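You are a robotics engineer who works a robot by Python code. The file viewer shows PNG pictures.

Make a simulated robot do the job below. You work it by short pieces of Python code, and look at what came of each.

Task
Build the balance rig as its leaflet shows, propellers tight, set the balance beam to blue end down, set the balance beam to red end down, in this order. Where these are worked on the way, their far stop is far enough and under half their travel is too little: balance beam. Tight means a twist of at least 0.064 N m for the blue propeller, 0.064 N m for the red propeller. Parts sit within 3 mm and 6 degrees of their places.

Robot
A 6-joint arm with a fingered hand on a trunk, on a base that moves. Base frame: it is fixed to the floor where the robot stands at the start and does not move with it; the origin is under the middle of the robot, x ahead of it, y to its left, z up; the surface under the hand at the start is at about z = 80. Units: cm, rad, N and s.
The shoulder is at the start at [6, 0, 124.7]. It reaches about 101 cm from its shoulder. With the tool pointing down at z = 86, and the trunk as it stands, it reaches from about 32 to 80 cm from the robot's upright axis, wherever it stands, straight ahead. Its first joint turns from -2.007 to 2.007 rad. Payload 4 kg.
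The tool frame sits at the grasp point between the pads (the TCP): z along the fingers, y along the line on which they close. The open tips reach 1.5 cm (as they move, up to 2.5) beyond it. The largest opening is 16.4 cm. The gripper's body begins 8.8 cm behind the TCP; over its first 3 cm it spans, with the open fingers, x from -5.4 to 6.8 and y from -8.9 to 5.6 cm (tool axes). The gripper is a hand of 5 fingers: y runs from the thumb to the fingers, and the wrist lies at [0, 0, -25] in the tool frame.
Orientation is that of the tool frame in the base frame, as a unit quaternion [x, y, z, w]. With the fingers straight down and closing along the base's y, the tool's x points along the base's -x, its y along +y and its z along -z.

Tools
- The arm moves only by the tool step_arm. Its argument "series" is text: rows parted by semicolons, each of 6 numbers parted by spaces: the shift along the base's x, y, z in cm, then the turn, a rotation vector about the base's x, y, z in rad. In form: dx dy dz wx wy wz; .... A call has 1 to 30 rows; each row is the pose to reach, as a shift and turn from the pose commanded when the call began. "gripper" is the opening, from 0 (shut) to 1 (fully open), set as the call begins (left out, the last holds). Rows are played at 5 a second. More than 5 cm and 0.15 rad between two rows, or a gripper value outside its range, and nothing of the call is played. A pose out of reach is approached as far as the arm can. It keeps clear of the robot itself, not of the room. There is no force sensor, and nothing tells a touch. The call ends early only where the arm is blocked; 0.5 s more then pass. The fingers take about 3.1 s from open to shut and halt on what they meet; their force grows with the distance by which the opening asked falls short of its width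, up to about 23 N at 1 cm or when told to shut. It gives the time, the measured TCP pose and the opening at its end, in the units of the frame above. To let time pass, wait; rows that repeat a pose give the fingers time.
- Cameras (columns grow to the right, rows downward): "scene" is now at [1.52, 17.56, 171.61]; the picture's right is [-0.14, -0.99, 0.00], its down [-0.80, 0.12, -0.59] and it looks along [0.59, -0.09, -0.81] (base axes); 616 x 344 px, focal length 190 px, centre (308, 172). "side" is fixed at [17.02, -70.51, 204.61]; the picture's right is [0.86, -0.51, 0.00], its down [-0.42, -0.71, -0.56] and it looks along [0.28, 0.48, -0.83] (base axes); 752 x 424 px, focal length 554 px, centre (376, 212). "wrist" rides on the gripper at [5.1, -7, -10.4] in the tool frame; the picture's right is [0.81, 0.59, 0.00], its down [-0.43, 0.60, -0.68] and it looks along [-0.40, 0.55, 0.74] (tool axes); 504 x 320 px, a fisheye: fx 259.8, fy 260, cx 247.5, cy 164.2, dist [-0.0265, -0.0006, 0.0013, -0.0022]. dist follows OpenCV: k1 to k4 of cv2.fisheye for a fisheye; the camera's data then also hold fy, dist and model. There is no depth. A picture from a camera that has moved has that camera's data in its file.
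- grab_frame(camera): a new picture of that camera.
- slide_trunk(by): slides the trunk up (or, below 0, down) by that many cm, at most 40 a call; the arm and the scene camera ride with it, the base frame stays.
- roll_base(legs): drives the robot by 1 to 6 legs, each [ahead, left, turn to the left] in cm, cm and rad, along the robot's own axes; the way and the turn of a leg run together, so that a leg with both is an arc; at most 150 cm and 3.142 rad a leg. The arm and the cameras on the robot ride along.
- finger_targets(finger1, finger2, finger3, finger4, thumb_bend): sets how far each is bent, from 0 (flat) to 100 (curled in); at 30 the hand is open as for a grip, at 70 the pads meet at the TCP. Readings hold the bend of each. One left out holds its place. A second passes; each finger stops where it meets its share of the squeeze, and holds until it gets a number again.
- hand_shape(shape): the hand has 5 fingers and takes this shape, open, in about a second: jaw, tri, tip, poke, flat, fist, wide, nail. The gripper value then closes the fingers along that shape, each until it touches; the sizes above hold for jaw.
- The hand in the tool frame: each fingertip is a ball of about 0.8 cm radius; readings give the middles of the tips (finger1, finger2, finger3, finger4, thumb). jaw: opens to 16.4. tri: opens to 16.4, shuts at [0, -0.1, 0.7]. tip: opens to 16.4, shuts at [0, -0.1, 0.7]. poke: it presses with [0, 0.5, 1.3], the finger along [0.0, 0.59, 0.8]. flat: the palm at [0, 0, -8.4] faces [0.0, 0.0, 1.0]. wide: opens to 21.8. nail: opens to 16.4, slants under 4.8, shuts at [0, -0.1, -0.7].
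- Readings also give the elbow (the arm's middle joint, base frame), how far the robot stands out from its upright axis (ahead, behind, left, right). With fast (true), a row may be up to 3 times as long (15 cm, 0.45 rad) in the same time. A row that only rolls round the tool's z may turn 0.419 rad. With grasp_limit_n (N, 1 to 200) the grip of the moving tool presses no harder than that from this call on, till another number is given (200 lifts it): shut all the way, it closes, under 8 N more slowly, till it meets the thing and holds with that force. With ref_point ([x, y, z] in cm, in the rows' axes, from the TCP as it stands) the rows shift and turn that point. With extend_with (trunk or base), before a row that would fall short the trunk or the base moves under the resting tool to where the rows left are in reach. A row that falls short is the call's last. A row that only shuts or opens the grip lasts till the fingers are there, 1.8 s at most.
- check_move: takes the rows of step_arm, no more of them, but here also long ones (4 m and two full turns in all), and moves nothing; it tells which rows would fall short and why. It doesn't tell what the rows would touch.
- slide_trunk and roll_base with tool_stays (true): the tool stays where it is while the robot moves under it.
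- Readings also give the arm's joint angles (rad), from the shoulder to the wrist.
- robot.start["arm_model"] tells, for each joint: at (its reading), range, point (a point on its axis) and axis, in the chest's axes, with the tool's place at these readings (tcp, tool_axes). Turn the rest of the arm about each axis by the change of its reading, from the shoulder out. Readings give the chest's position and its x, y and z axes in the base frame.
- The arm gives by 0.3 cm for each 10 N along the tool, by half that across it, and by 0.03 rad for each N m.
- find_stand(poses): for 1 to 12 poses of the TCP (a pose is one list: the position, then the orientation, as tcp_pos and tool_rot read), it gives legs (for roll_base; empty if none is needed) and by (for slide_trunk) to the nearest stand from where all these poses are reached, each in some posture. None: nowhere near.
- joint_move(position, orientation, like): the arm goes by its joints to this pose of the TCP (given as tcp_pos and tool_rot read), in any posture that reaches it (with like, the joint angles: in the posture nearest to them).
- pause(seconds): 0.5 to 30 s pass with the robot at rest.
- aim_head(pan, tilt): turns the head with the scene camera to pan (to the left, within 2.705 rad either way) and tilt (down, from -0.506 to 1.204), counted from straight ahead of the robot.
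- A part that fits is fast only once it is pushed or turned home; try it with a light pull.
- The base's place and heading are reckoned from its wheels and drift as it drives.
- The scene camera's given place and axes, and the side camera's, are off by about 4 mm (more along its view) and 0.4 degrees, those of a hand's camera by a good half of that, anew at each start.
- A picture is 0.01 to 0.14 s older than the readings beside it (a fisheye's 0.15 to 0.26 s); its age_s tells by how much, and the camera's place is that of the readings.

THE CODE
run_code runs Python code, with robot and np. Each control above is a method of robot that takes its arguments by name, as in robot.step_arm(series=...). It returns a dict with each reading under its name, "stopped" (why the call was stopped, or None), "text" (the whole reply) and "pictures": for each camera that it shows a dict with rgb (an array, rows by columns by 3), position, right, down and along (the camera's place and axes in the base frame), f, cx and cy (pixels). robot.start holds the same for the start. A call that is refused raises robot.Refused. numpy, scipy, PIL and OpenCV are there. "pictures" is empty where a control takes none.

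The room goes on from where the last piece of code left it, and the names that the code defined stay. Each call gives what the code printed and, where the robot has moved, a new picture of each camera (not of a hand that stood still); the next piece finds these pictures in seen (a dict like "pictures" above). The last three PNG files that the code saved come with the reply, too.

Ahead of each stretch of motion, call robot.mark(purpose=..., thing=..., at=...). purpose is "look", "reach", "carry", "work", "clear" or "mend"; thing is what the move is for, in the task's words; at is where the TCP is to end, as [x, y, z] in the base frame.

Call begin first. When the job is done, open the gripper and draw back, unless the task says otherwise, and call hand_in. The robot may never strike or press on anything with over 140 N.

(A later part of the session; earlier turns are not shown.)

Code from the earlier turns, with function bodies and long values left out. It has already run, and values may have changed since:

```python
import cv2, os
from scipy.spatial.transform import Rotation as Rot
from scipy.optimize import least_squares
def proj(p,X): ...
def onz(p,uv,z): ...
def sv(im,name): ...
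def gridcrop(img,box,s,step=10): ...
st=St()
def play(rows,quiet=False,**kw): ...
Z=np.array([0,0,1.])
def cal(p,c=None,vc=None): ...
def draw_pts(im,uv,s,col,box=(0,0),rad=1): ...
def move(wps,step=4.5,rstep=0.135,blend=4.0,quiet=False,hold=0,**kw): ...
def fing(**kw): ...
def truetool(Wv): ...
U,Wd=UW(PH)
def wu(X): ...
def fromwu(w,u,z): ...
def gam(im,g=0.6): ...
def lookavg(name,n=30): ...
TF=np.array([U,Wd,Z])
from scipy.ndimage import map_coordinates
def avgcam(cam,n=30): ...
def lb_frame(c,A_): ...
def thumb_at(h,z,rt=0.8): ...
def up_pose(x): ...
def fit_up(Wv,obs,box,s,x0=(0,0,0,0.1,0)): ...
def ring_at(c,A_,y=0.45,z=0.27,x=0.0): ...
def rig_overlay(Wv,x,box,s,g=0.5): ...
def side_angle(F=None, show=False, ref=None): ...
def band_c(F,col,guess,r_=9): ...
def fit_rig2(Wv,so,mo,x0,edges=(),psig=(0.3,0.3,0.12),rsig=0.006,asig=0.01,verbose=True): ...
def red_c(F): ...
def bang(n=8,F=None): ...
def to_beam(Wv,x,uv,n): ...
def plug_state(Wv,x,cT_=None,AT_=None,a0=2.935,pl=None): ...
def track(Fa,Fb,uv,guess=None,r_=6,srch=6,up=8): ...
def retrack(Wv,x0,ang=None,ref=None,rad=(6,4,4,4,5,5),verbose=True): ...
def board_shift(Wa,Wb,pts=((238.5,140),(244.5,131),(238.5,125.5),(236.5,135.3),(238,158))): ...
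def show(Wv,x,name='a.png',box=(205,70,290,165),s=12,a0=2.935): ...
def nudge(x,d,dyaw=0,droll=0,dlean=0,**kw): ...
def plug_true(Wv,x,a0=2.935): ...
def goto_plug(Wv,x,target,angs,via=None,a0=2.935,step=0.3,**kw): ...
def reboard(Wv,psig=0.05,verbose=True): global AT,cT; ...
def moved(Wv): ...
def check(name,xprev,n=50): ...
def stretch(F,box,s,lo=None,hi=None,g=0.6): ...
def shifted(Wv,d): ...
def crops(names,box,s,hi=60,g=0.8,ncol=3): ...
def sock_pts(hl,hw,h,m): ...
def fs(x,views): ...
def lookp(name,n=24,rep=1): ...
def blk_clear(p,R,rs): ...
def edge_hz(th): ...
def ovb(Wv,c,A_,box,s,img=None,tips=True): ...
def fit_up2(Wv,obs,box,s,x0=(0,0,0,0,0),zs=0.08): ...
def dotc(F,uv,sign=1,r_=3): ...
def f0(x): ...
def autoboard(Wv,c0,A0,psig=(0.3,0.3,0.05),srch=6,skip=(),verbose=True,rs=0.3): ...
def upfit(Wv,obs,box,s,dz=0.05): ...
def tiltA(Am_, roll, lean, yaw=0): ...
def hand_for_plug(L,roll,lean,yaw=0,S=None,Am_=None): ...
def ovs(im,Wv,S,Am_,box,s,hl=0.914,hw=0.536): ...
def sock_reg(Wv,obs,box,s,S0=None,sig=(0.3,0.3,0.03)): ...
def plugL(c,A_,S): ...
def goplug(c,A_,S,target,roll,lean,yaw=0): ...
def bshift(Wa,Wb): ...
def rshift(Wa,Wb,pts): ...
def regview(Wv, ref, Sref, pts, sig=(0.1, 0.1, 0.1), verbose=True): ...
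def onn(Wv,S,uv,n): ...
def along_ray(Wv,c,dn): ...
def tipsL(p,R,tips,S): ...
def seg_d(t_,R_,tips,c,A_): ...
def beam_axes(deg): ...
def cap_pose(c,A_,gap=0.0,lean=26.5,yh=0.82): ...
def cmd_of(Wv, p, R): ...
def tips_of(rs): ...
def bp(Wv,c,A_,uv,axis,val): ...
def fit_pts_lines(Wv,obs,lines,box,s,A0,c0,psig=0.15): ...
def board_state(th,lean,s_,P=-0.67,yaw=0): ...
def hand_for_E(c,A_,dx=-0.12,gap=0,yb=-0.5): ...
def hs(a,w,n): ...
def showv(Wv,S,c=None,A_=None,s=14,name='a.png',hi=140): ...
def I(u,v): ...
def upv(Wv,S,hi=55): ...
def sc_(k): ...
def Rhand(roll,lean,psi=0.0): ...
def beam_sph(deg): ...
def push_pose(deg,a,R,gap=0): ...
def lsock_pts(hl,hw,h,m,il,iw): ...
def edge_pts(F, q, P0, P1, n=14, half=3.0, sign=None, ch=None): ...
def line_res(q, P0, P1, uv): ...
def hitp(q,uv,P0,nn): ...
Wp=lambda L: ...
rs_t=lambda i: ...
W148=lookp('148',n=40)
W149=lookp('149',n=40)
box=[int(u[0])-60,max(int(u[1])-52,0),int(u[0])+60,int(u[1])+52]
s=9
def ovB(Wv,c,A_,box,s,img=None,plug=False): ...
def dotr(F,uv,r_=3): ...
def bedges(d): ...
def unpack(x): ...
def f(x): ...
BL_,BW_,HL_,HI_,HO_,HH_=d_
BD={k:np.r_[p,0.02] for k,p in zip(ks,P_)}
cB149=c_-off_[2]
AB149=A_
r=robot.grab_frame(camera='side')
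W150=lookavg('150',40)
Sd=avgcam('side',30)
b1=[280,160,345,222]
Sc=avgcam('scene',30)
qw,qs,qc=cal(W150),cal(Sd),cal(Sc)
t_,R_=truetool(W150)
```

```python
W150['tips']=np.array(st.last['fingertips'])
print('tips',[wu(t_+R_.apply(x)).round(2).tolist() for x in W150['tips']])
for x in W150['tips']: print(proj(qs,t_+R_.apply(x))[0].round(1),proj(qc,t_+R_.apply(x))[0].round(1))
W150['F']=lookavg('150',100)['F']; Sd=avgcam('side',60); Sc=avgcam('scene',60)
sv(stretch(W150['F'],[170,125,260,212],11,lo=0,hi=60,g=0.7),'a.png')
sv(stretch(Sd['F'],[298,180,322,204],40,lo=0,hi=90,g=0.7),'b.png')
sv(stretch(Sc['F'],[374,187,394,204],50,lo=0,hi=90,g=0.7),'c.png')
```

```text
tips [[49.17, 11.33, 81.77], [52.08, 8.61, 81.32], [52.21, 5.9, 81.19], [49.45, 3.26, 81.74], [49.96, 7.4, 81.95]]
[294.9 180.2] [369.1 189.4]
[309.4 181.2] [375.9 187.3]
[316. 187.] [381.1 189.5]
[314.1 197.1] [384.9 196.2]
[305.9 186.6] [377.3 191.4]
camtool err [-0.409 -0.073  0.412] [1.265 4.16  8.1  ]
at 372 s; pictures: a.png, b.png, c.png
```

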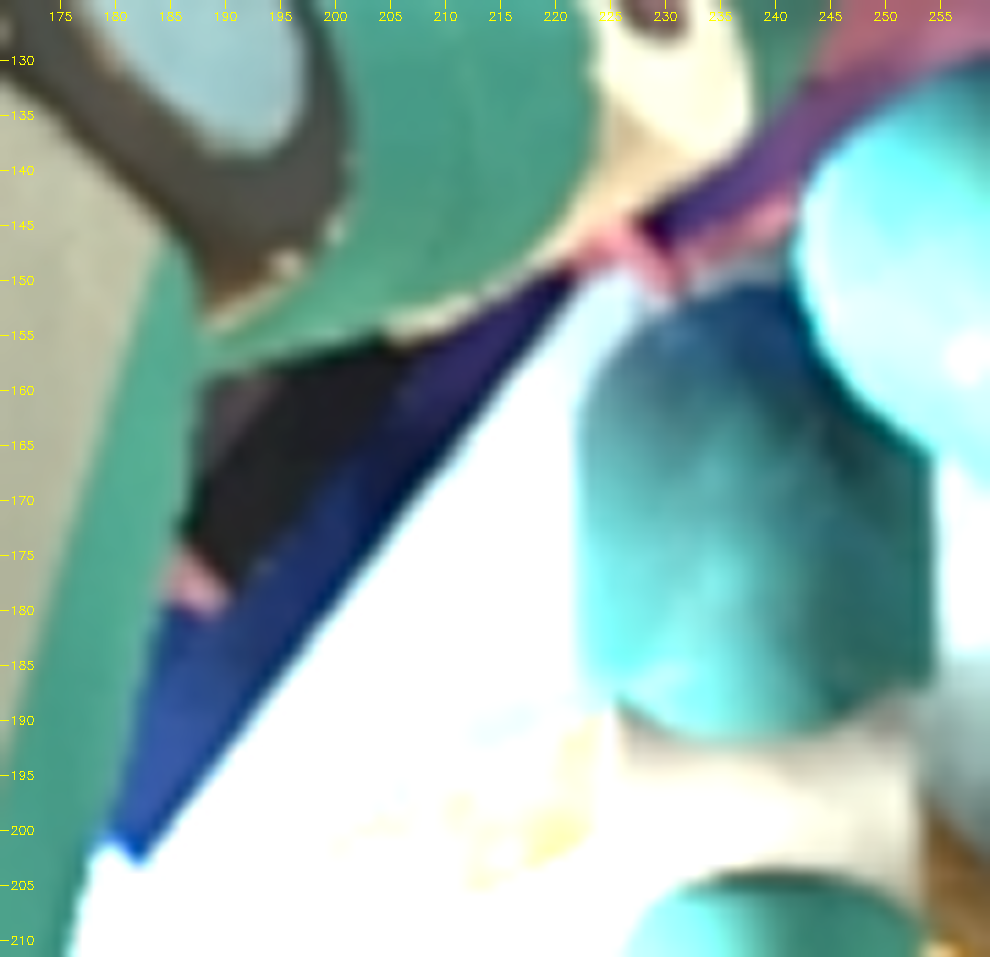

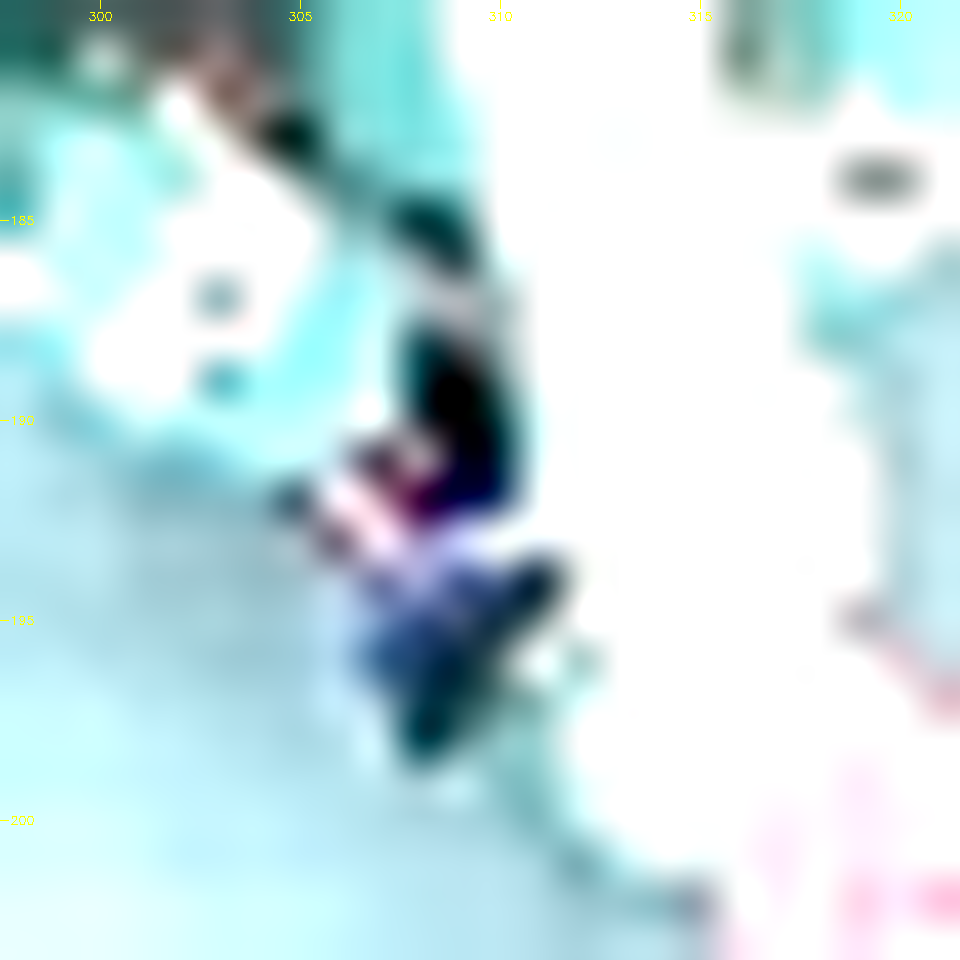

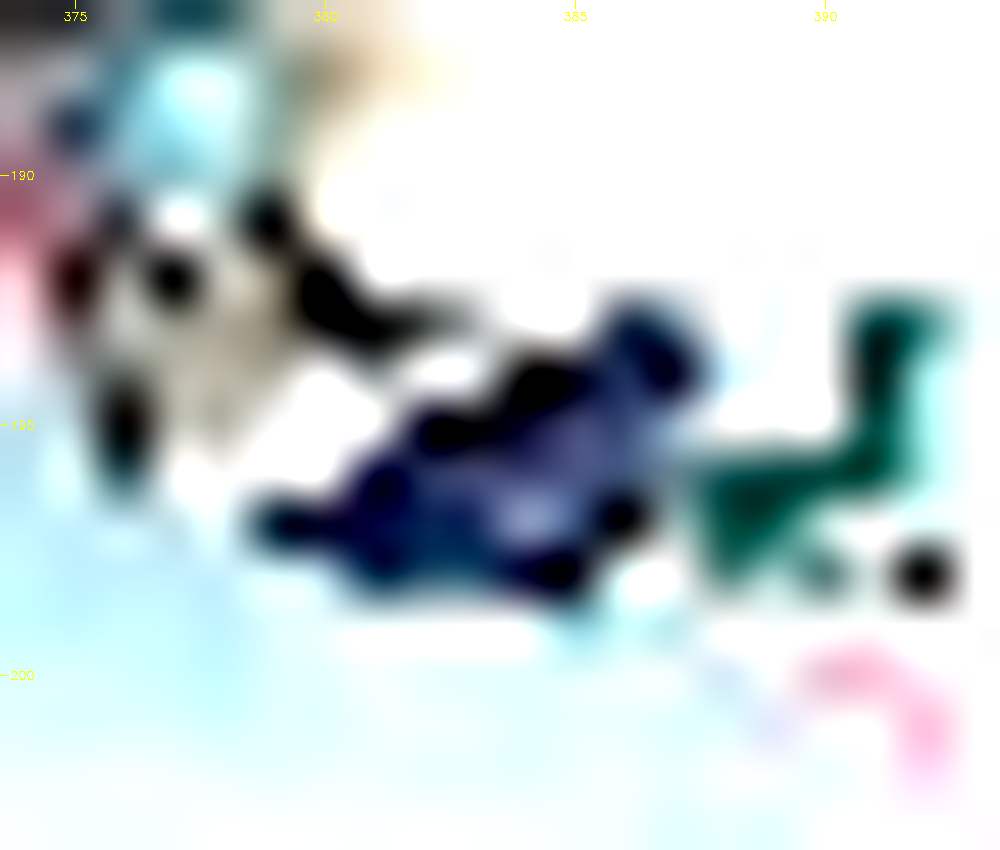

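```python
robot.mark(purpose='mend',thing='blue board',at=[float(x) for x in st.p.round(1)])
r=fing(finger2=55,finger3=55,thumb_bend=50)
W151=lookp('151',n=50)
Sd=avgcam('side',40); Sc=avgcam('scene',40)
box=[150,85,290,220]; s=7
sv(gridcrop(gam(W151['rgb'],0.5),box,s,10),'a.png')
sv(np.hstack([gridcrop(gam(np.clip(Sd['F'],0,255),0.55),[295,178,325,206],22,5),gridcrop(gam(np.clip(Sc['F'],0,255),0.55),[368,180,398,208],22,5)]),'b.png')
```

```text
t 373.1 tcp [47.61, 17.75, 82.37] rot [0.619, 0.785, -0.002, -0.002] open 3.85 stopped None
  err [-0.334 -0.01   0.04 ] rot err(mrad) [-0.759  3.103 10.032] joints [-0.403, 0.855, 0.0, 1.979, 0.009, 0.309, 0.155]
  bend [53.0, 58.0, 56.0, 53.0, 51.0] tips [[4.03, -1.34, 0.58], [1.91, 2.7, 0.59], [-2.22, 3.02, 0.68], [-4.04, -1.24, 0.59], [0.04, -4.76, 0.69]]
camtool err [-0.315 -0.057  0.173] [2.182 3.622 7.603]
t 373.6 err [-0.33 -0.02  0.04] in beam [ 0.03 -0.33  0.05] bend [53.0, 55.0, 55.0, 53.0, 50.0] open 3.87
at 374 s; pictures: scene, wrist, side, a.png, b.png
```

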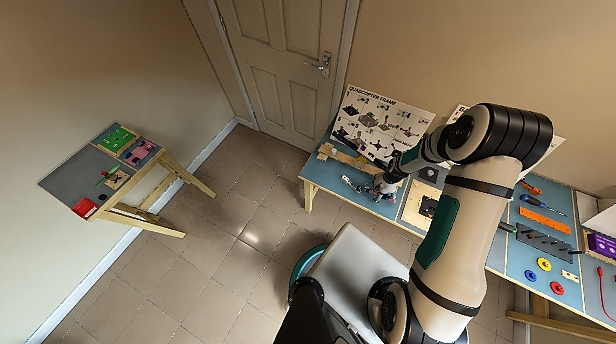

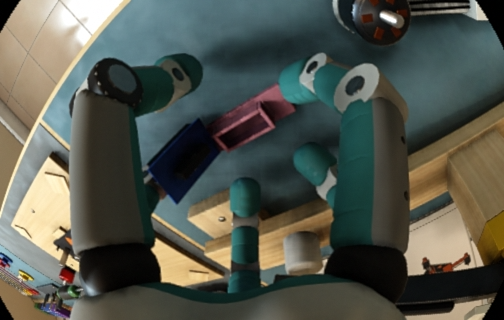

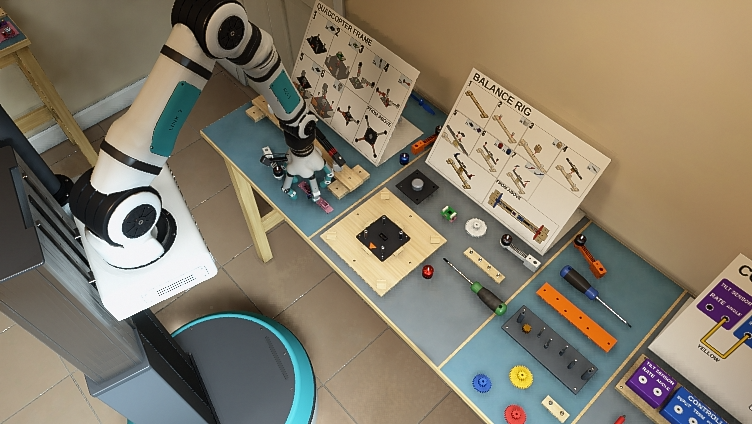

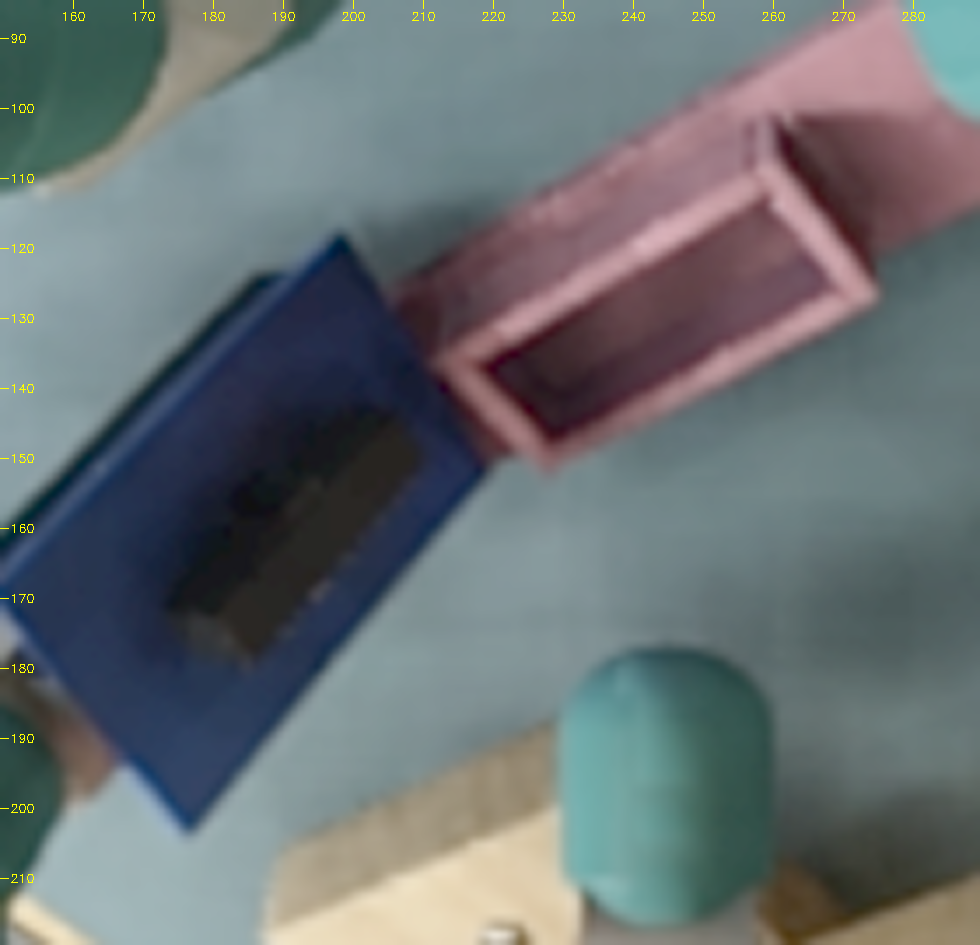

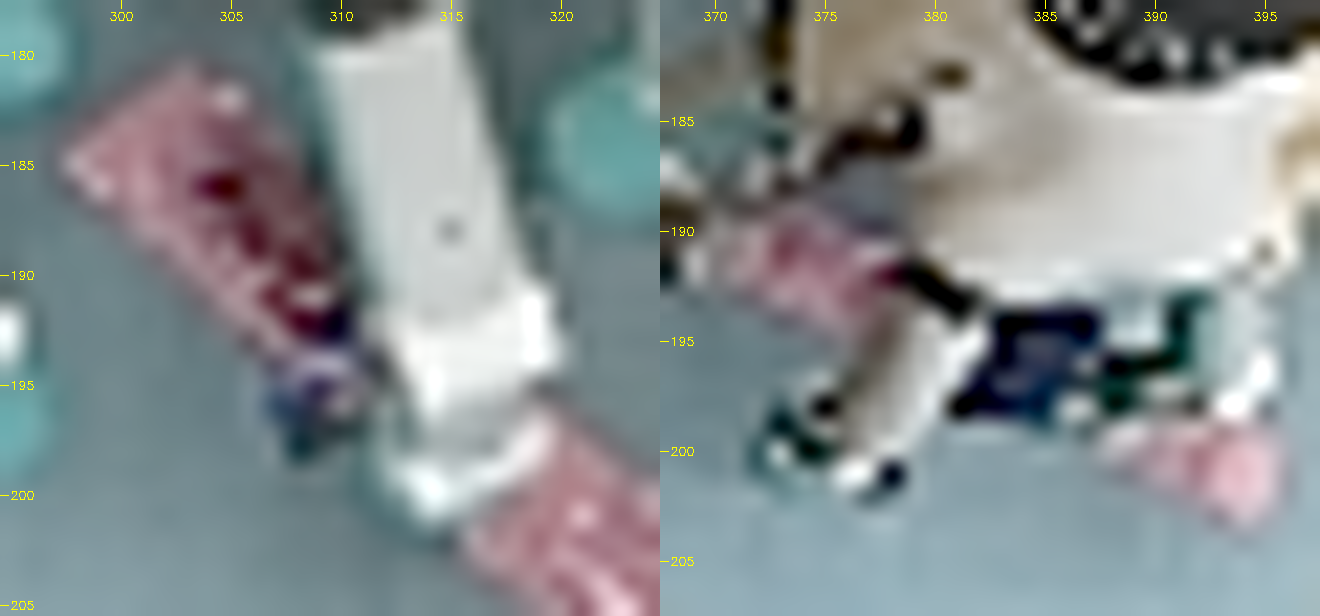

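```python
W151['F']=lookavg('151',120)['F']
box=[140,110,230,210]; s=10
sv(stretch(W151['F'],box,s,lo=0,hi=50,g=0.7),'a.png')
q=cal(W151)
obs=[([-BL_,-BW_,-.16],(198.4,117.6)),([-BL_,BW_,-.16],(220.6,150.0)),([BL_,BW_,-.16],(176.5,203.9)),([BL_,-BW_,-.16],(148.6,169.6))]
A0=Rot.from_rotvec(np.radians(132)*Wd).apply(beam_axes(0)); c0=fromwu(49.6,4.2,82)
def f(x):
    A_=Rot.from_rotvec(x[3:]).apply(A0); return np.r_[np.concatenate([(proj(q,c0+x[:3]+np.array(L)@A_)[0]-uv)/0.4 for L,uv in obs]),x[:3]/1,x[3:]/0.4]
s_=least_squares(f,np.zeros(6)); c151=c0+s_.x[:3]; A151=Rot.from_rotvec(s_.x[3:]).apply(A0); print(wu(c151).round(2),(A151@TF.T).round(2),(s_.fun[:-6]*.4).round(1))
print('TF rows',TF)
for L in [[-BL_,-BW_,-.16],[-BL_,BW_,-.16],[BL_,BW_,-.16],[BL_,-BW_,-.16],[-HL_,-HO_,HH_],[-HL_,HO_,HH_]]: print(L, wu(c151+np.array(L)@A151).round(2))
im=ovB(W151,c151,A151,box,s,img=stretch(W151['F'],box,s,lo=0,hi=50,g=0.7),plug=True); sv(im,'b.png')
for uv in [(212,136),(260,106.5),(275.3,127),(228,152),(218.5,136.3),(259,111.6),(268,125.6),(228.3,147.3)]: print('pocket',wu(onz(q,np.array(uv),81.06)).round(2))
t_,R_=truetool(W151); print('tips',[wu(t_+R_.apply(x)).round(2).tolist() for x in W151['tips']]); print('f4 in board',((t_+R_.apply(W151['tips'][3])-c151)@A151.T).round(2))
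```

```text
camtool err [-0.315 -0.057  0.173] [2.182 3.622 7.603]
[49.62  3.88 81.84] [[-0.56 -0.13  0.82]
 [-0.19  0.98  0.02]
 [-0.81 -0.14 -0.57]] [ 0.2 -0.8 -0.4  1.1  0.7 -0.8 -0.5  0.5]
TF rows [[-0.209  0.978  0.   ]
 [ 0.978  0.209  0.   ]
 [ 0.     0.     1.   ]]
[np.float64(-2.1796008216598075), np.float64(-1.3963484085164206), -0.16] [48.55  5.49 80.11]
[np.float64(-2.1796008216598075), np.float64(1.3963484085164206), -0.16] [51.29  4.96 80.18]
[np.float64(2.1796008216598075), np.float64(1.3963484085164206), -0.16] [50.73  2.53 83.76]
[np.float64(2.1796008216598075), np.float64(-1.3963484085164206), -0.16] [47.99  3.07 83.69]
[np.float64(-1.801070490537038), np.float64(-1.2842744192148068), np.float64(0.7370326784232565)] [48.48  4.53 79.92]
[np.float64(-1.801070490537038), np.float64(1.2842744192148068), np.float64(0.7370326784232565)] [51.    4.04 79.98]
pocket [49.62  5.78 81.06]
pocket [49.56  9.07 81.06]
pocket [51.13  9.06 81.06]
pocket [51.08  5.81 81.06]
pocket [49.85  6.07 81.06]
pocket [49.8   8.85 81.06]
pocket [50.83  8.77 81.06]
pocket [50.81  6.04 81.06]
tips [[49.17, 11.33, 81.77], [53.65, 9.62, 81.73], [53.75, 5.1, 81.62], [49.45, 3.26, 81.73], [45.71, 7.23, 81.69]]
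f4 in board [ 0.28 -0.05  0.59]
at 374 s; pictures: a.png, b.png
```

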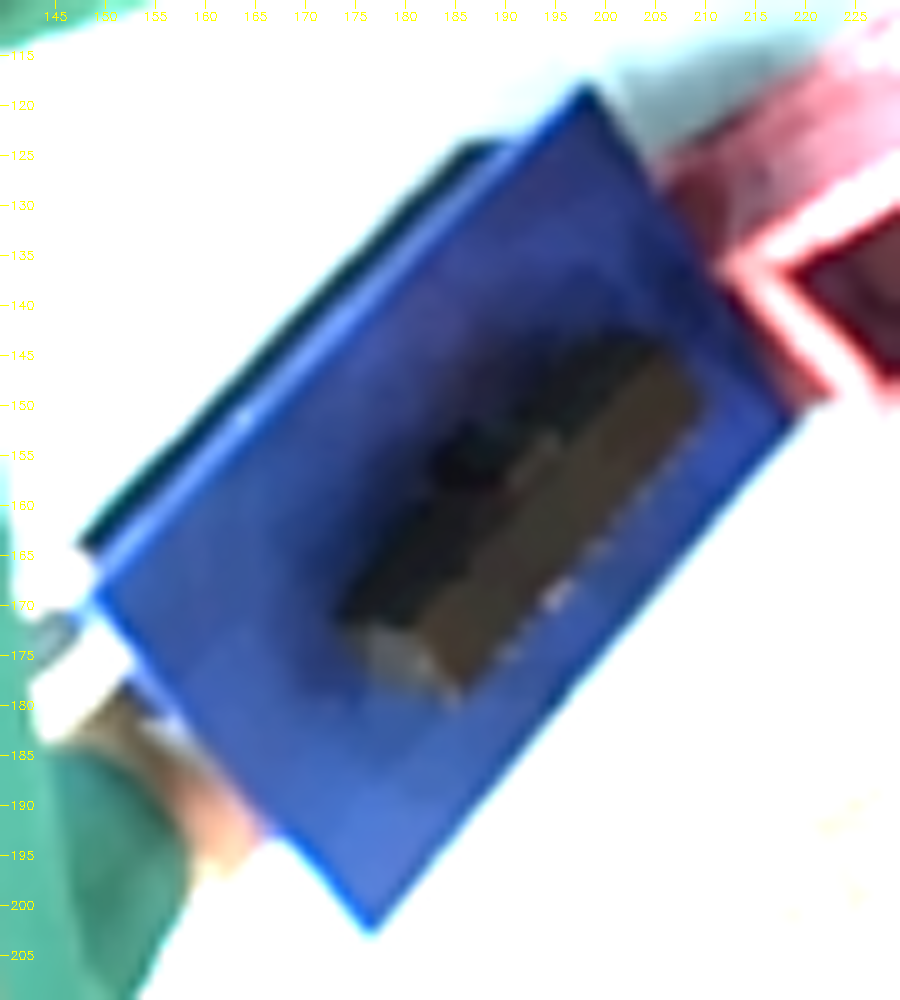

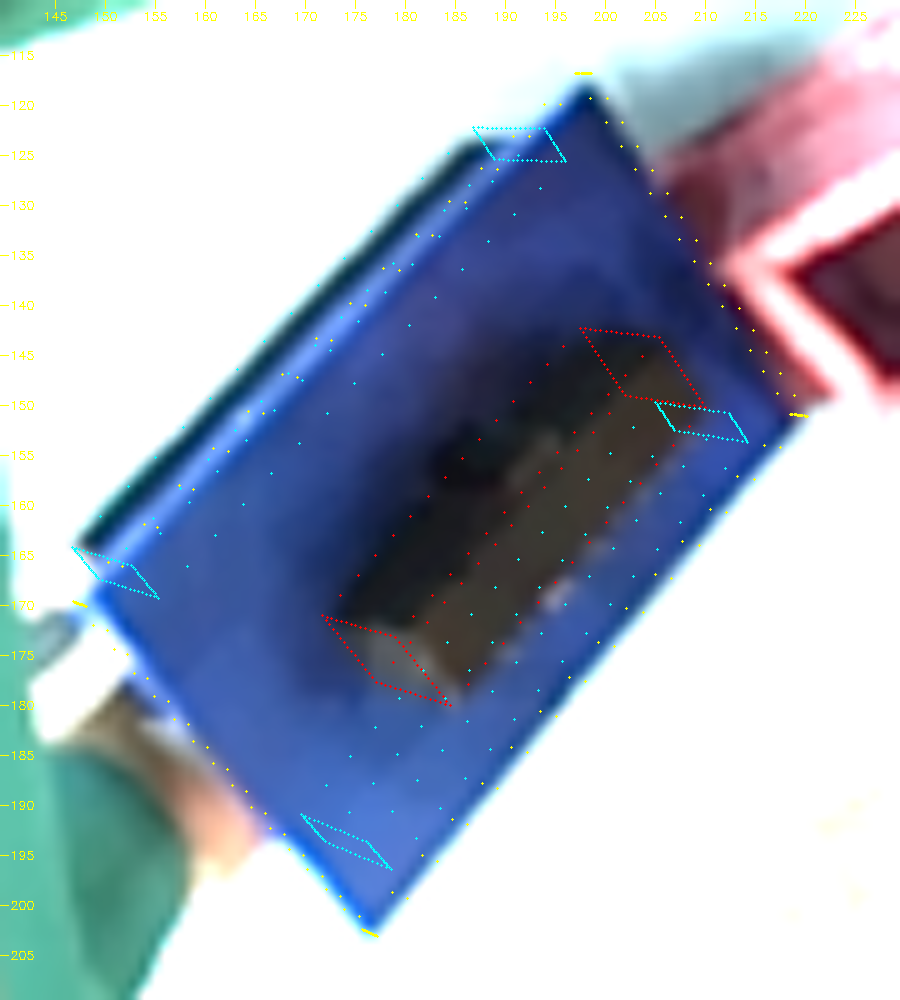

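```python
p_m=st.p.copy(); R_m=st.R
def hm(w,u,z,psi=0): 
    dR=Rot.from_rotvec([0,0,psi]); f4=p_m+R_m.apply([-4.04,-1.24,0.59]); return (f4+w*Wd+u*U+z*Z+dR.apply(p_m-f4),dR*R_m)
robot.mark(purpose='mend',thing='blue board',at=[float(x) for x in hm(0.6,1.7,1.0)[0].round(1)])
r=play([hm(0.12,0.1,0.02),hm(0.28,0.25,0.08),hm(0.44,0.45,0.18),hm(0.55,0.68,0.3)])
W152=lookp('152',n=50)
box=[140,90,290,230]; s=7
sv(gridcrop(gam(W152['rgb'],0.45),box,s,10),'a.png')
```

```text
t 374.7 tcp [47.8, 18.64, 82.61] rot [0.619, 0.785, -0.003, -0.001] open 3.87 stopped None
  err [-0.539  0.1   -0.02 ] rot err(mrad) [-3.571  2.785 10.036] joints [-0.417, 0.857, 0.0, 1.962, 0.009, 0.326, 0.169]
  bend [53.0, 55.0, 55.0, 53.0, 50.0] tips [[4.03, -1.34, 0.58], [2.23, 3.1, 0.59], [-2.3, 3.1, 0.68], [-4.04, -1.24, 0.59], [0.01, -4.89, 0.67]]
camtool err [-0.459 -0.084 -0.03 ] [0.586 3.501 7.556]
t 375.4 err [-0.54  0.07 -0.03] in beam [ 0.18 -0.51  0.04] bend [53.0, 55.0, 55.0, 53.0, 50.0] open 3.87
at 376 s; pictures: scene, wrist, side, a.png
```

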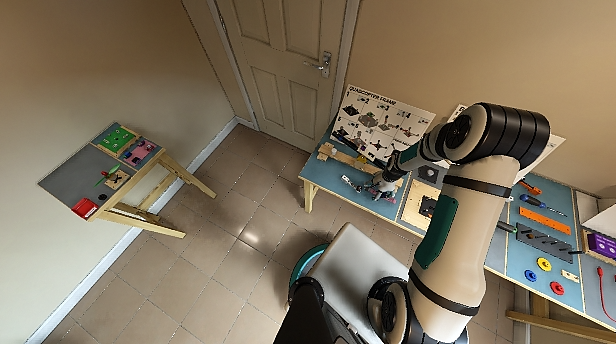

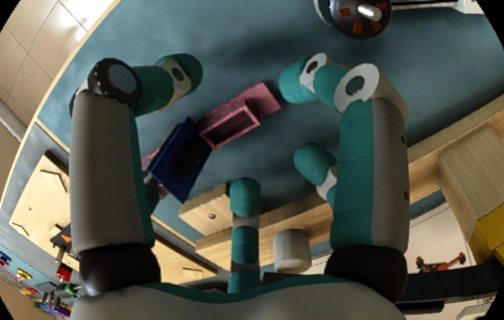

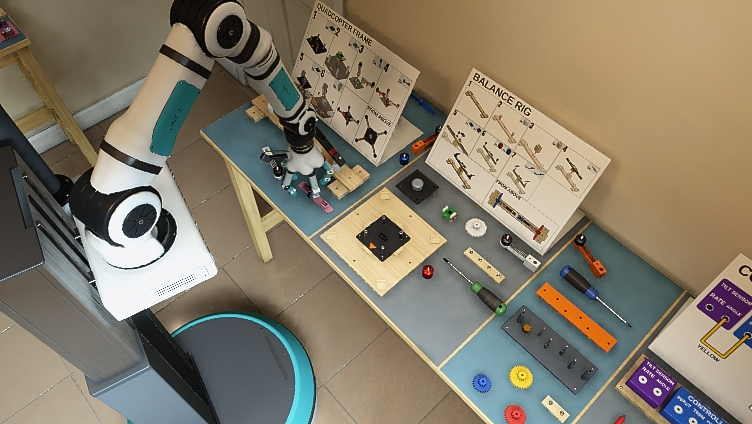

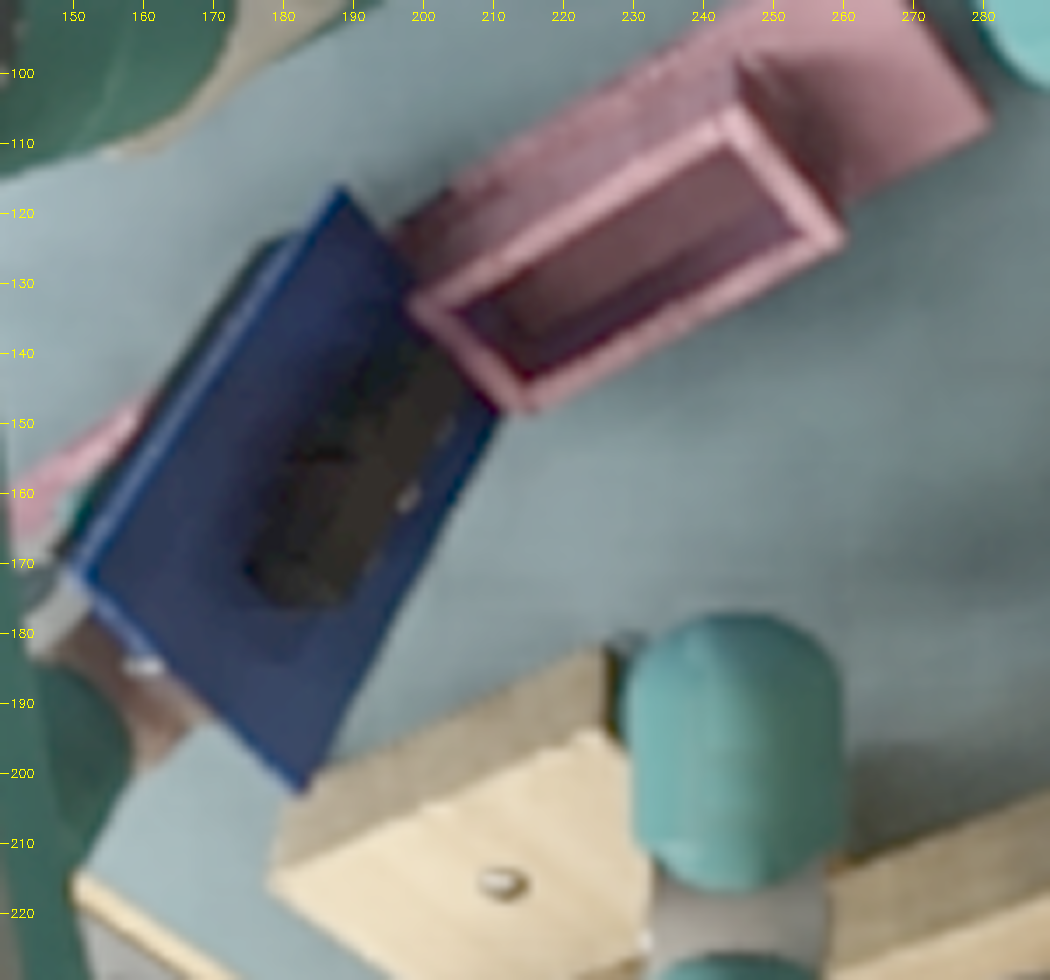

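```python
PK=dict(FR=fromwu(49.6,5.79,81.06),FL=fromwu(49.58,9.07,81.06),BL=fromwu(51.11,9.06,81.06),BR=fromwu(51.1,5.8,81.06))
def pk_off(Wv,obs):
    q=cal(Wv); f=lambda x: np.r_[np.concatenate([(proj(q,PK[k]+x)[0]-uv)/0.5 for k,uv in obs.items()]),x/0.1]
    s_=least_squares(f,np.zeros(3)); print('pocket off',(s_.x@TF.T).round(2),(s_.fun[:-3]*.5).round(1)); return s_.x
def fit_under(Wv,obs,lines,c0,A0,zlow=None):
    q=cal(Wv)
    def f(x):
        A_=Rot.from_rotvec(x[3:]).apply(A0); c=c0+x[:3]
        out=[np.concatenate([(proj(q,c+np.array(L)@A_)[0]-uv)/0.5 for L,uv in obs]),[line_res(q,c+np.array(a_)@A_,c+np.array(b_)@A_,uv)/0.5 for a_,b_,uv in lines],x[:3]/1,x[3:]/0.5]
        if zlow is not None: out.append([((c+np.array([-BL_,0,-.08])@A_)[2]-zlow)/0.07])
        return np.concatenate(out)
    s_=least_squares(f,np.zeros(6)); print((s_.fun*.5).round(1)); return c0+s_.x[:3],Rot.from_rotvec(s_.x[3:]).apply(A0)
def rep(c,A_,o):
    print('centre',wu(c-o).round(2),'axes(u,w,z)',(A_@TF.T).round(2).tolist())
    for nm,L in [('low F',[-BL_,-BW_,-.16]),('low B',[-BL_,BW_,-.16]),('top F',[BL_,-BW_,-.16]),('top B',[BL_,BW_,-.16]),('plug low',[-1.18,0,-.91]),('hdrF',[-HL_,-HO_,HH_]),('hdrB',[-HL_,HO_,HH_])]: print('  ',nm,wu(c-o+np.array(L)@A_).round(2))
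o152=pk_off(W152,dict(FR=(197.6,133),FL=(244.6,102.6),BL=(260.8,123.2),BR=(214,149)))
c152,A152=fit_under(W152,[([-BL_,-BW_,-.16],(188.6,115.6)),([BL_,BW_,-.16],(183,203.8)),([BL_,-BW_,-.16],(151.3,171.8))],[([-BL_,BW_,-.16],[BL_,BW_,-.16],(211.8,149.5)),([-BL_,BW_,-.16],[BL_,BW_,-.16],(198,174)),([-BL_,-BW_,-.16],[-BL_,BW_,-.16],(197,127))],c151,A151,zlow=80.36+o152[2])
rep(c152,A152,o152)
t_,R_=truetool(W152); print('f4',wu(t_+R_.apply(W152['tips'][3])-o152).round(2),'in board',((t_+R_.apply(W152['tips'][3])-c152)@A152.T).round(2))
sv(ovB(W152,c152,A152,box,s,plug=True),'b.png')
```

```text
pocket off [ 0.07 -0.02  0.14] [ 0.4 -0.6 -0.1  0.5 -0.6 -0.   0.4 -0. ]
[ 0.1 -0.5 -0.1  0.8 -0.2 -0.2 -0.3  0.5  0.   0.1  0.4  0.3 -0.3  0.   0.  -0.8]
centre [49.92  4.61 82.28] axes(u,w,z) [[-0.32, -0.05, 0.94], [-0.16, 0.99, -0.01], [-0.93, -0.16, -0.33]]
   low F [48.67  5.69 80.28]
   low B [51.43  5.23 80.26]
   top F [48.47  4.28 84.4 ]
   top B [51.23  3.82 84.37]
   plug low [50.12  5.84 81.46]
   hdrF [48.62  4.72 80.34]
   hdrB [51.16  4.29 80.32]
f4 [50.02  3.87 81.9 ] in board [-0.12  0.22  0.8 ]
at 376 s; pictures: b.png
```

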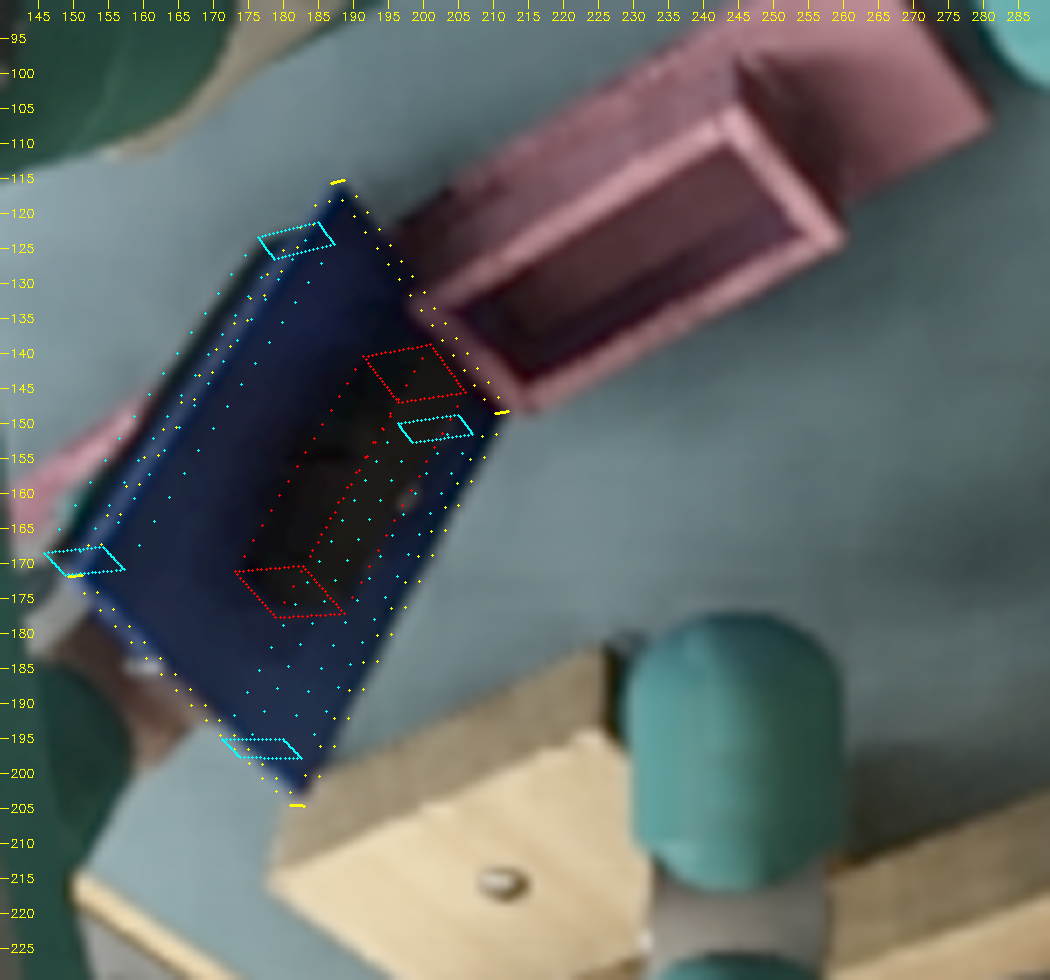

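```python
r=play([hm(0.62,0.88,0.43),hm(0.68,1.1,0.58),hm(0.72,1.3,0.75),hm(0.74,1.5,0.9),hm(0.75,1.7,1.02),hm(0.76,1.85,1.1)])
W153=lookp('153',n=50)
box=[130,60,290,230]; s=6
sv(gridcrop(gam(W153['rgb'],0.5),box,s,10),'a.png')
```

```text
t 377.3 tcp [47.83, 19.85, 83.54] rot [0.619, 0.785, -0.002, -0.002] open 3.87 stopped None
  err [-0.469  0.121  0.11 ] rot err(mrad) [-0.759  3.103 10.032] joints [-0.442, 0.838, 0.0, 1.958, 0.009, 0.347, 0.194]
  bend [53.0, 55.0, 55.0, 53.0, 50.0] tips [[4.03, -1.34, 0.58], [2.23, 3.1, 0.59], [-2.3, 3.1, 0.68], [-4.04, -1.24, 0.59], [0.01, -4.89, 0.67]]
camtool err [-0.384 -0.005  0.253] [2.002 2.529 9.164]
t 377.9 err [-0.46  0.11  0.1 ] in beam [ 0.16 -0.43  0.17] bend [53.0, 55.0, 55.0, 53.0, 50.0] open 3.87
at 378 s; pictures: scene, wrist, side, a.png
```

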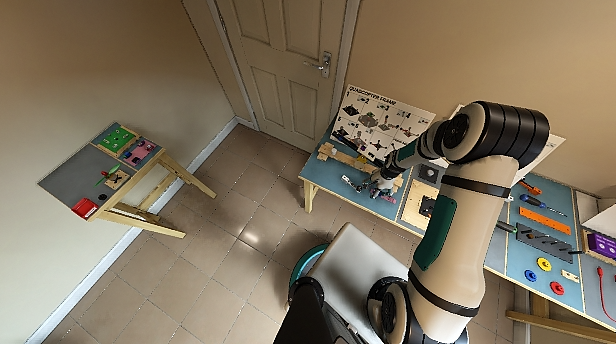

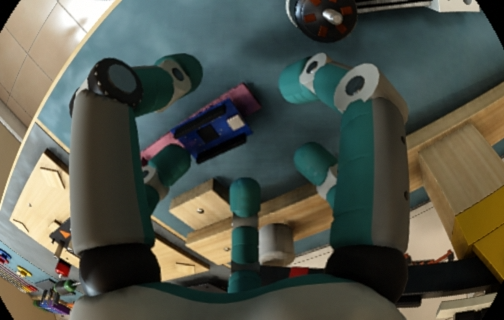

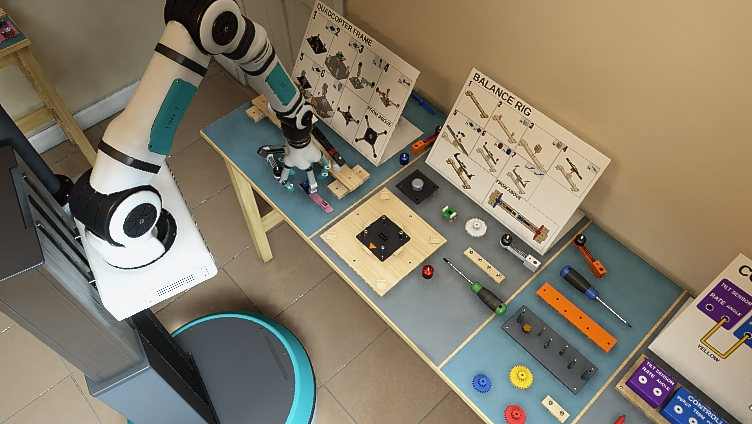

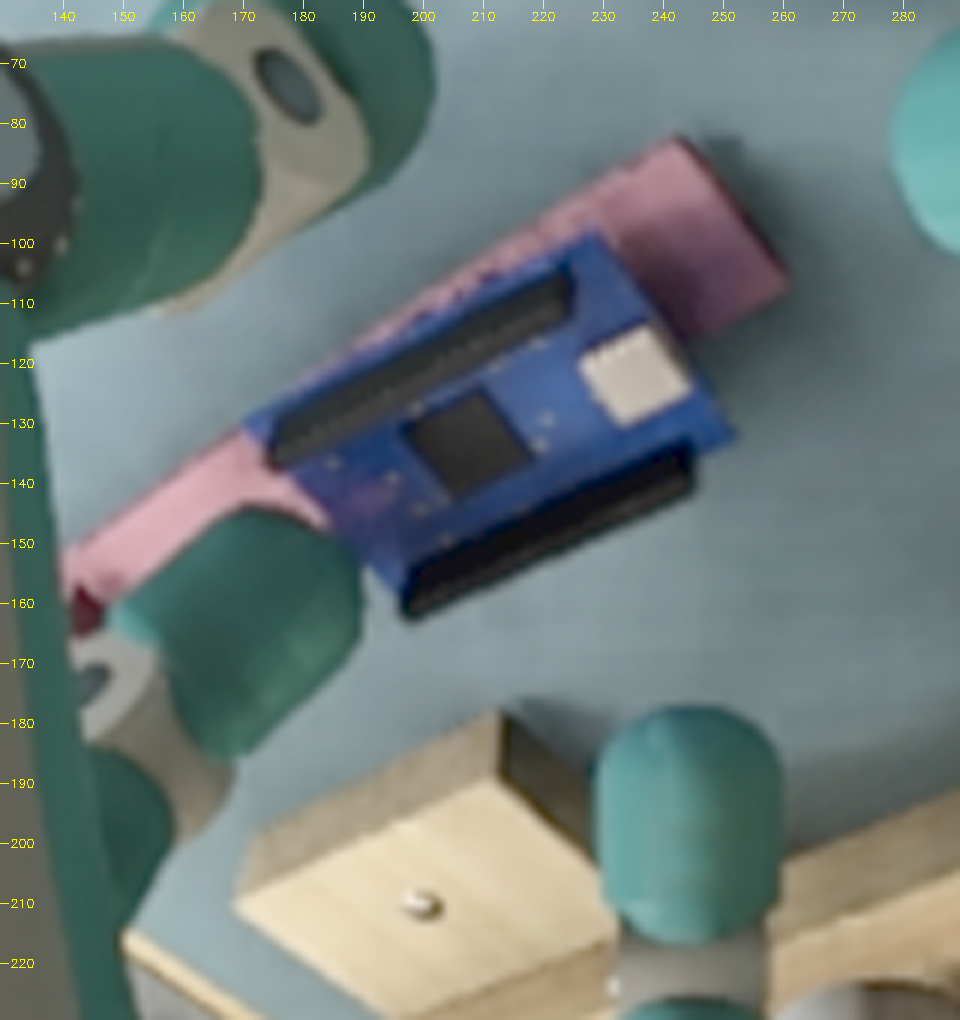

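```python
def BE():
    L,W_,hl,hi,ho,hh=BL_,BW_,HL_,HI_,HO_,HH_
    return {'pcbL1':([L,-1.25,0],[L,-.6,0]),'pcbL2':([L,.65,0],[L,1.2,0]),'pcbR':([-L,-.5,0],[-L,1.0,0]),'fhFb':([-1.6,-ho,0],[1.6,-ho,0]),'fhBt':([-1.6,-hi,hh],[1.6,-hi,hh]),'bhFb':([-1.6,hi,0],[1.6,hi,0]),'bhBt':([-1.6,ho,hh],[1.6,ho,hh])}
# chip and USB corners from view 149
q=cal(W149)
def b149(uv,z): return (hitp(q,uv,cB149+z*AB149[2],AB149[2])-cB149)@AB149.T
CHIP=np.array([b149(uv,0.1) for uv in [(224.6,134.2),(239.6,125.2),(251.0,137.6),(236.4,146.8)]]); USB=np.array([b149(uv,0.3) for uv in [(258.2,120.2),(270.6,112.0),(279,123),(266.6,130.6)]]); print(CHIP.round(2),USB.round(2))
def texB(Wv,c,A_,ref=None):
    return None
def autoB(Wv,c0,A0,mask=None,psig=(0.3,0.3,0.3),rs=0.2,verbose=True,srch=5,ref=None):
    # photometric fit: edge strength and dots, against the reference view 149 sampled on the model's faces
    ref=(W149,cB149,AB149) if ref is None else ref
    g=0.06; P=[]
    X,Y=np.meshgrid(np.arange(-BL_+.1,1.2,g),np.arange(-0.45,HI_-0.06,g)); P.append(np.c_[X.ravel(),Y.ravel(),np.full(X.size,0.04)])
    X,Y=np.meshgrid(np.arange(1.2,BL_-.05,g),np.arange(-0.5,0.6,g)); P.append(np.c_[X.ravel(),Y.ravel(),np.full(X.size,0.3)])
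    for y,z in [(-HO_,0),(-HI_,HH_),(HI_,0),(HO_,HH_)]:
        X,Y=np.meshgrid(np.arange(-HL_-.15,HL_+.15,g),y+np.arange(-.15,.151,g)); P.append(np.c_[X.ravel(),Y.ravel(),np.full(X.size,z)])
    grp=np.concatenate([np.full(len(p),i) for i,p in enumerate(P)]); P=np.vstack(P)
    def feat(F,sg):
        l=np.log(F.mean(2)+8).astype(np.float32); return cv2.GaussianBlur(l,(0,0),sg)-cv2.GaussianBlur(l,(0,0),sg*3+1)
    q0=cal(ref[0]); u0=proj(q0,ref[1]+P@ref[2]); q=cal(Wv); x=np.zeros(6)
    keep=np.ones(len(P),bool) if mask is None else mask(proj(q,c0+P@A0),P,grp)
    P,u0,grp=P[keep],u0[keep],grp[keep]
    for sg in (2.5,1.4,0.7):
        T=map_coordinates(feat(ref[0]['F'],sg),[u0[:,1],u0[:,0]],order=1); Ff=feat(Wv['F'],sg)
        def f(x):
            A_=Rot.from_rotvec(x[3:]).apply(A0); uv=proj(q,c0+x[:3]@A0+P@A_); v=map_coordinates(Ff,[uv[:,1],uv[:,0]],order=1,mode='nearest'); out=[]
            for i in np.unique(grp):
                m=grp==i; k=np.clip((v[m]@T[m])/(T[m]@T[m]),0.3,3); out.append((v[m]-k*T[m])/k**.5/0.15)
            return np.r_[np.concatenate(out),x[:3]/np.array(psig),x[3:]/rs]
        s_=least_squares(f,x,loss='soft_l1',diff_step=None,x_scale=[.05,.05,.05,.02,.02,.02]); x=s_.x
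    c=c0+x[:3]@A0; A_=Rot.from_rotvec(x[3:]).apply(A0)
    if verbose: print('shift',x[:3].round(3),'turn(board axes, deg)',np.degrees(A0@x[3:]).round(2),'rms',np.sqrt(np.mean(s_.fun**2)).round(2))
    return c,A_
print('check on 148'); c_,A_=autoB(W148,cB149,AB149)
c153,A153=autoB(W153,fromwu(50.4,7.3,81.25),Rot.from_rotvec([0,0,-0.08]).apply(beam_axes(0)),psig=(0.4,0.4,0.05))
print(wu(c153).round(2),(A153@TF.T).round(3))
box=[160,90,260,170]; s=11
im=ovB(W153,c153,A153,box,s); draw_pts(im,proj(cal(W153),c153+np.array(list(BD.values()))@A153),s,(255,0,0),box,2); sv(im,'a.png')
```

```text
[[-0.72 -0.59  0.1 ]
 [ 0.31 -0.57  0.1 ]
 [ 0.32  0.47  0.1 ]
 [-0.74  0.5   0.1 ]] [[ 1.37 -0.34  0.3 ]
 [ 2.17 -0.38  0.3 ]
 [ 2.16  0.45  0.3 ]
 [ 1.35  0.47  0.3 ]]
check on 148
shift [-0.013  0.035  0.074] turn(board axes, deg) [1.91 0.73 0.38] rms 0.59
shift [-0.009  0.118  0.028] turn(board axes, deg) [ 1.38  0.62 -0.09] rms 0.66
[50.52  7.28 81.28] [[ 0.997  0.082  0.011]
 [-0.081  0.996 -0.024]
 [-0.013  0.023  1.   ]]
at 378 s; pictures: a.png
```

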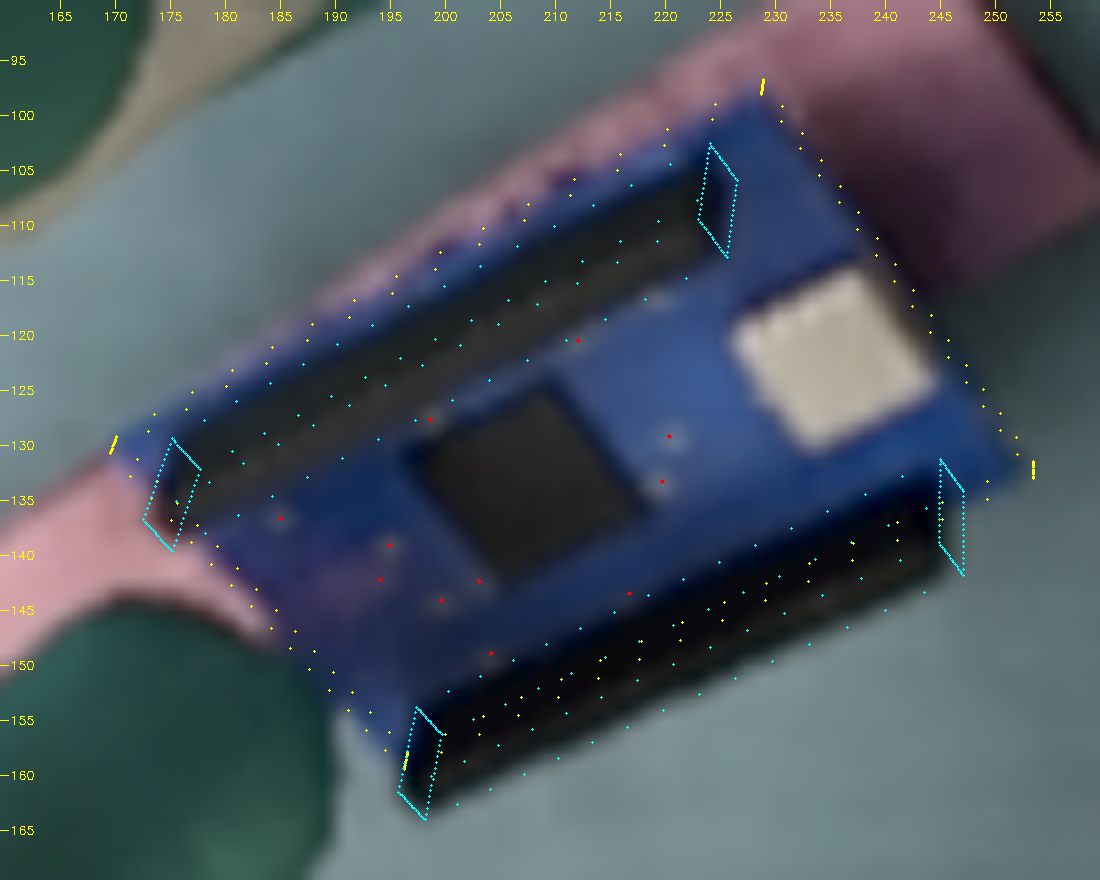

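```python
AB=Rot.from_rotvec([0,0,-0.082]).apply(beam_axes(0)); cB=c153.copy(); cB[2]=81.24
Rg=Rot.from_matrix(np.array([AB[0],AB[1],-AB[2]]).T)
pg=cB+np.array([0,0.2,1.14])@AB
pc,Rc=cmd_of(W153,pg,Rg); print(wu(pc),wu(st.p),(Rc*st.R.inv()).as_rotvec())
robot.mark(purpose='reach',thing='blue board',at=[float(x) for x in pc.round(1)])
mid=pc.copy(); mid[2]=st.p[2]-0.05
r=move([(mid,Rc),(pc,Rc)],step=1.0,blend=0.6,grasp_limit_n=8)
r=fing(finger2=61,finger3=61,thumb_bend=61)
W154=lookp('154',n=50)
box=[181,82,301,186]; s=9
sv(ovB(W154,cB,AB,box,s),'a.png'); print(W154['tips'])
```

```text
[50.716  7.265 82.38 ] [51.36   9.175 83.43 ] [-0.002 -0.005 -0.106]
t 379.0 tcp [47.81, 17.86, 82.46] rot [0.66, 0.751, -0.001, 0.002] open 3.87 stopped None
  err [-0.259  0.134  0.08 ] rot err(mrad) [-1.938  0.662  8.974] joints [-0.405, 0.853, 0.0, 1.981, -0.014, 0.304, 0.284]
  bend [53.0, 55.0, 55.0, 53.0, 50.0] tips [[4.03, -1.34, 0.58], [2.23, 3.1, 0.59], [-2.3, 3.1, 0.68], [-4.04, -1.24, 0.59], [0.01, -4.89, 0.67]]
t 380.3 tcp [47.81, 17.88, 82.5] rot [0.659, 0.752, -0.001, 0.003] open 3.02 stopped None
  err [-0.259  0.154  0.12 ] rot err(mrad) [-3.268 -0.831 11.797] joints [-0.407, 0.852, 0.0, 1.981, -0.016, 0.304, 0.286]
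  bend [53.0, 59.0, 58.0, 53.0, 59.0] tips [[4.03, -1.34, 0.58], [1.85, 2.55, 0.71], [-1.8, 2.54, 0.76], [-4.04, -1.24, 0.59], [0.03, -3.39, 0.77]]
camtool err [-0.272 -0.002  0.048] [-1.361 -0.668 10.525]
t 380.8 err [-0.26  0.15  0.12] in beam [ 0.15 -0.22  0.18] bend [53.0, 60.0, 61.0, 53.0, 61.0] open 2.76
[[ 4.03 -1.34  0.58]
 [ 1.63  2.2   0.65]
 [-1.64  2.19  0.72]
 [-4.04 -1.24  0.59]
 [-0.01 -2.7   0.58]]
at 381 s; pictures: scene, wrist, side, a.png
```

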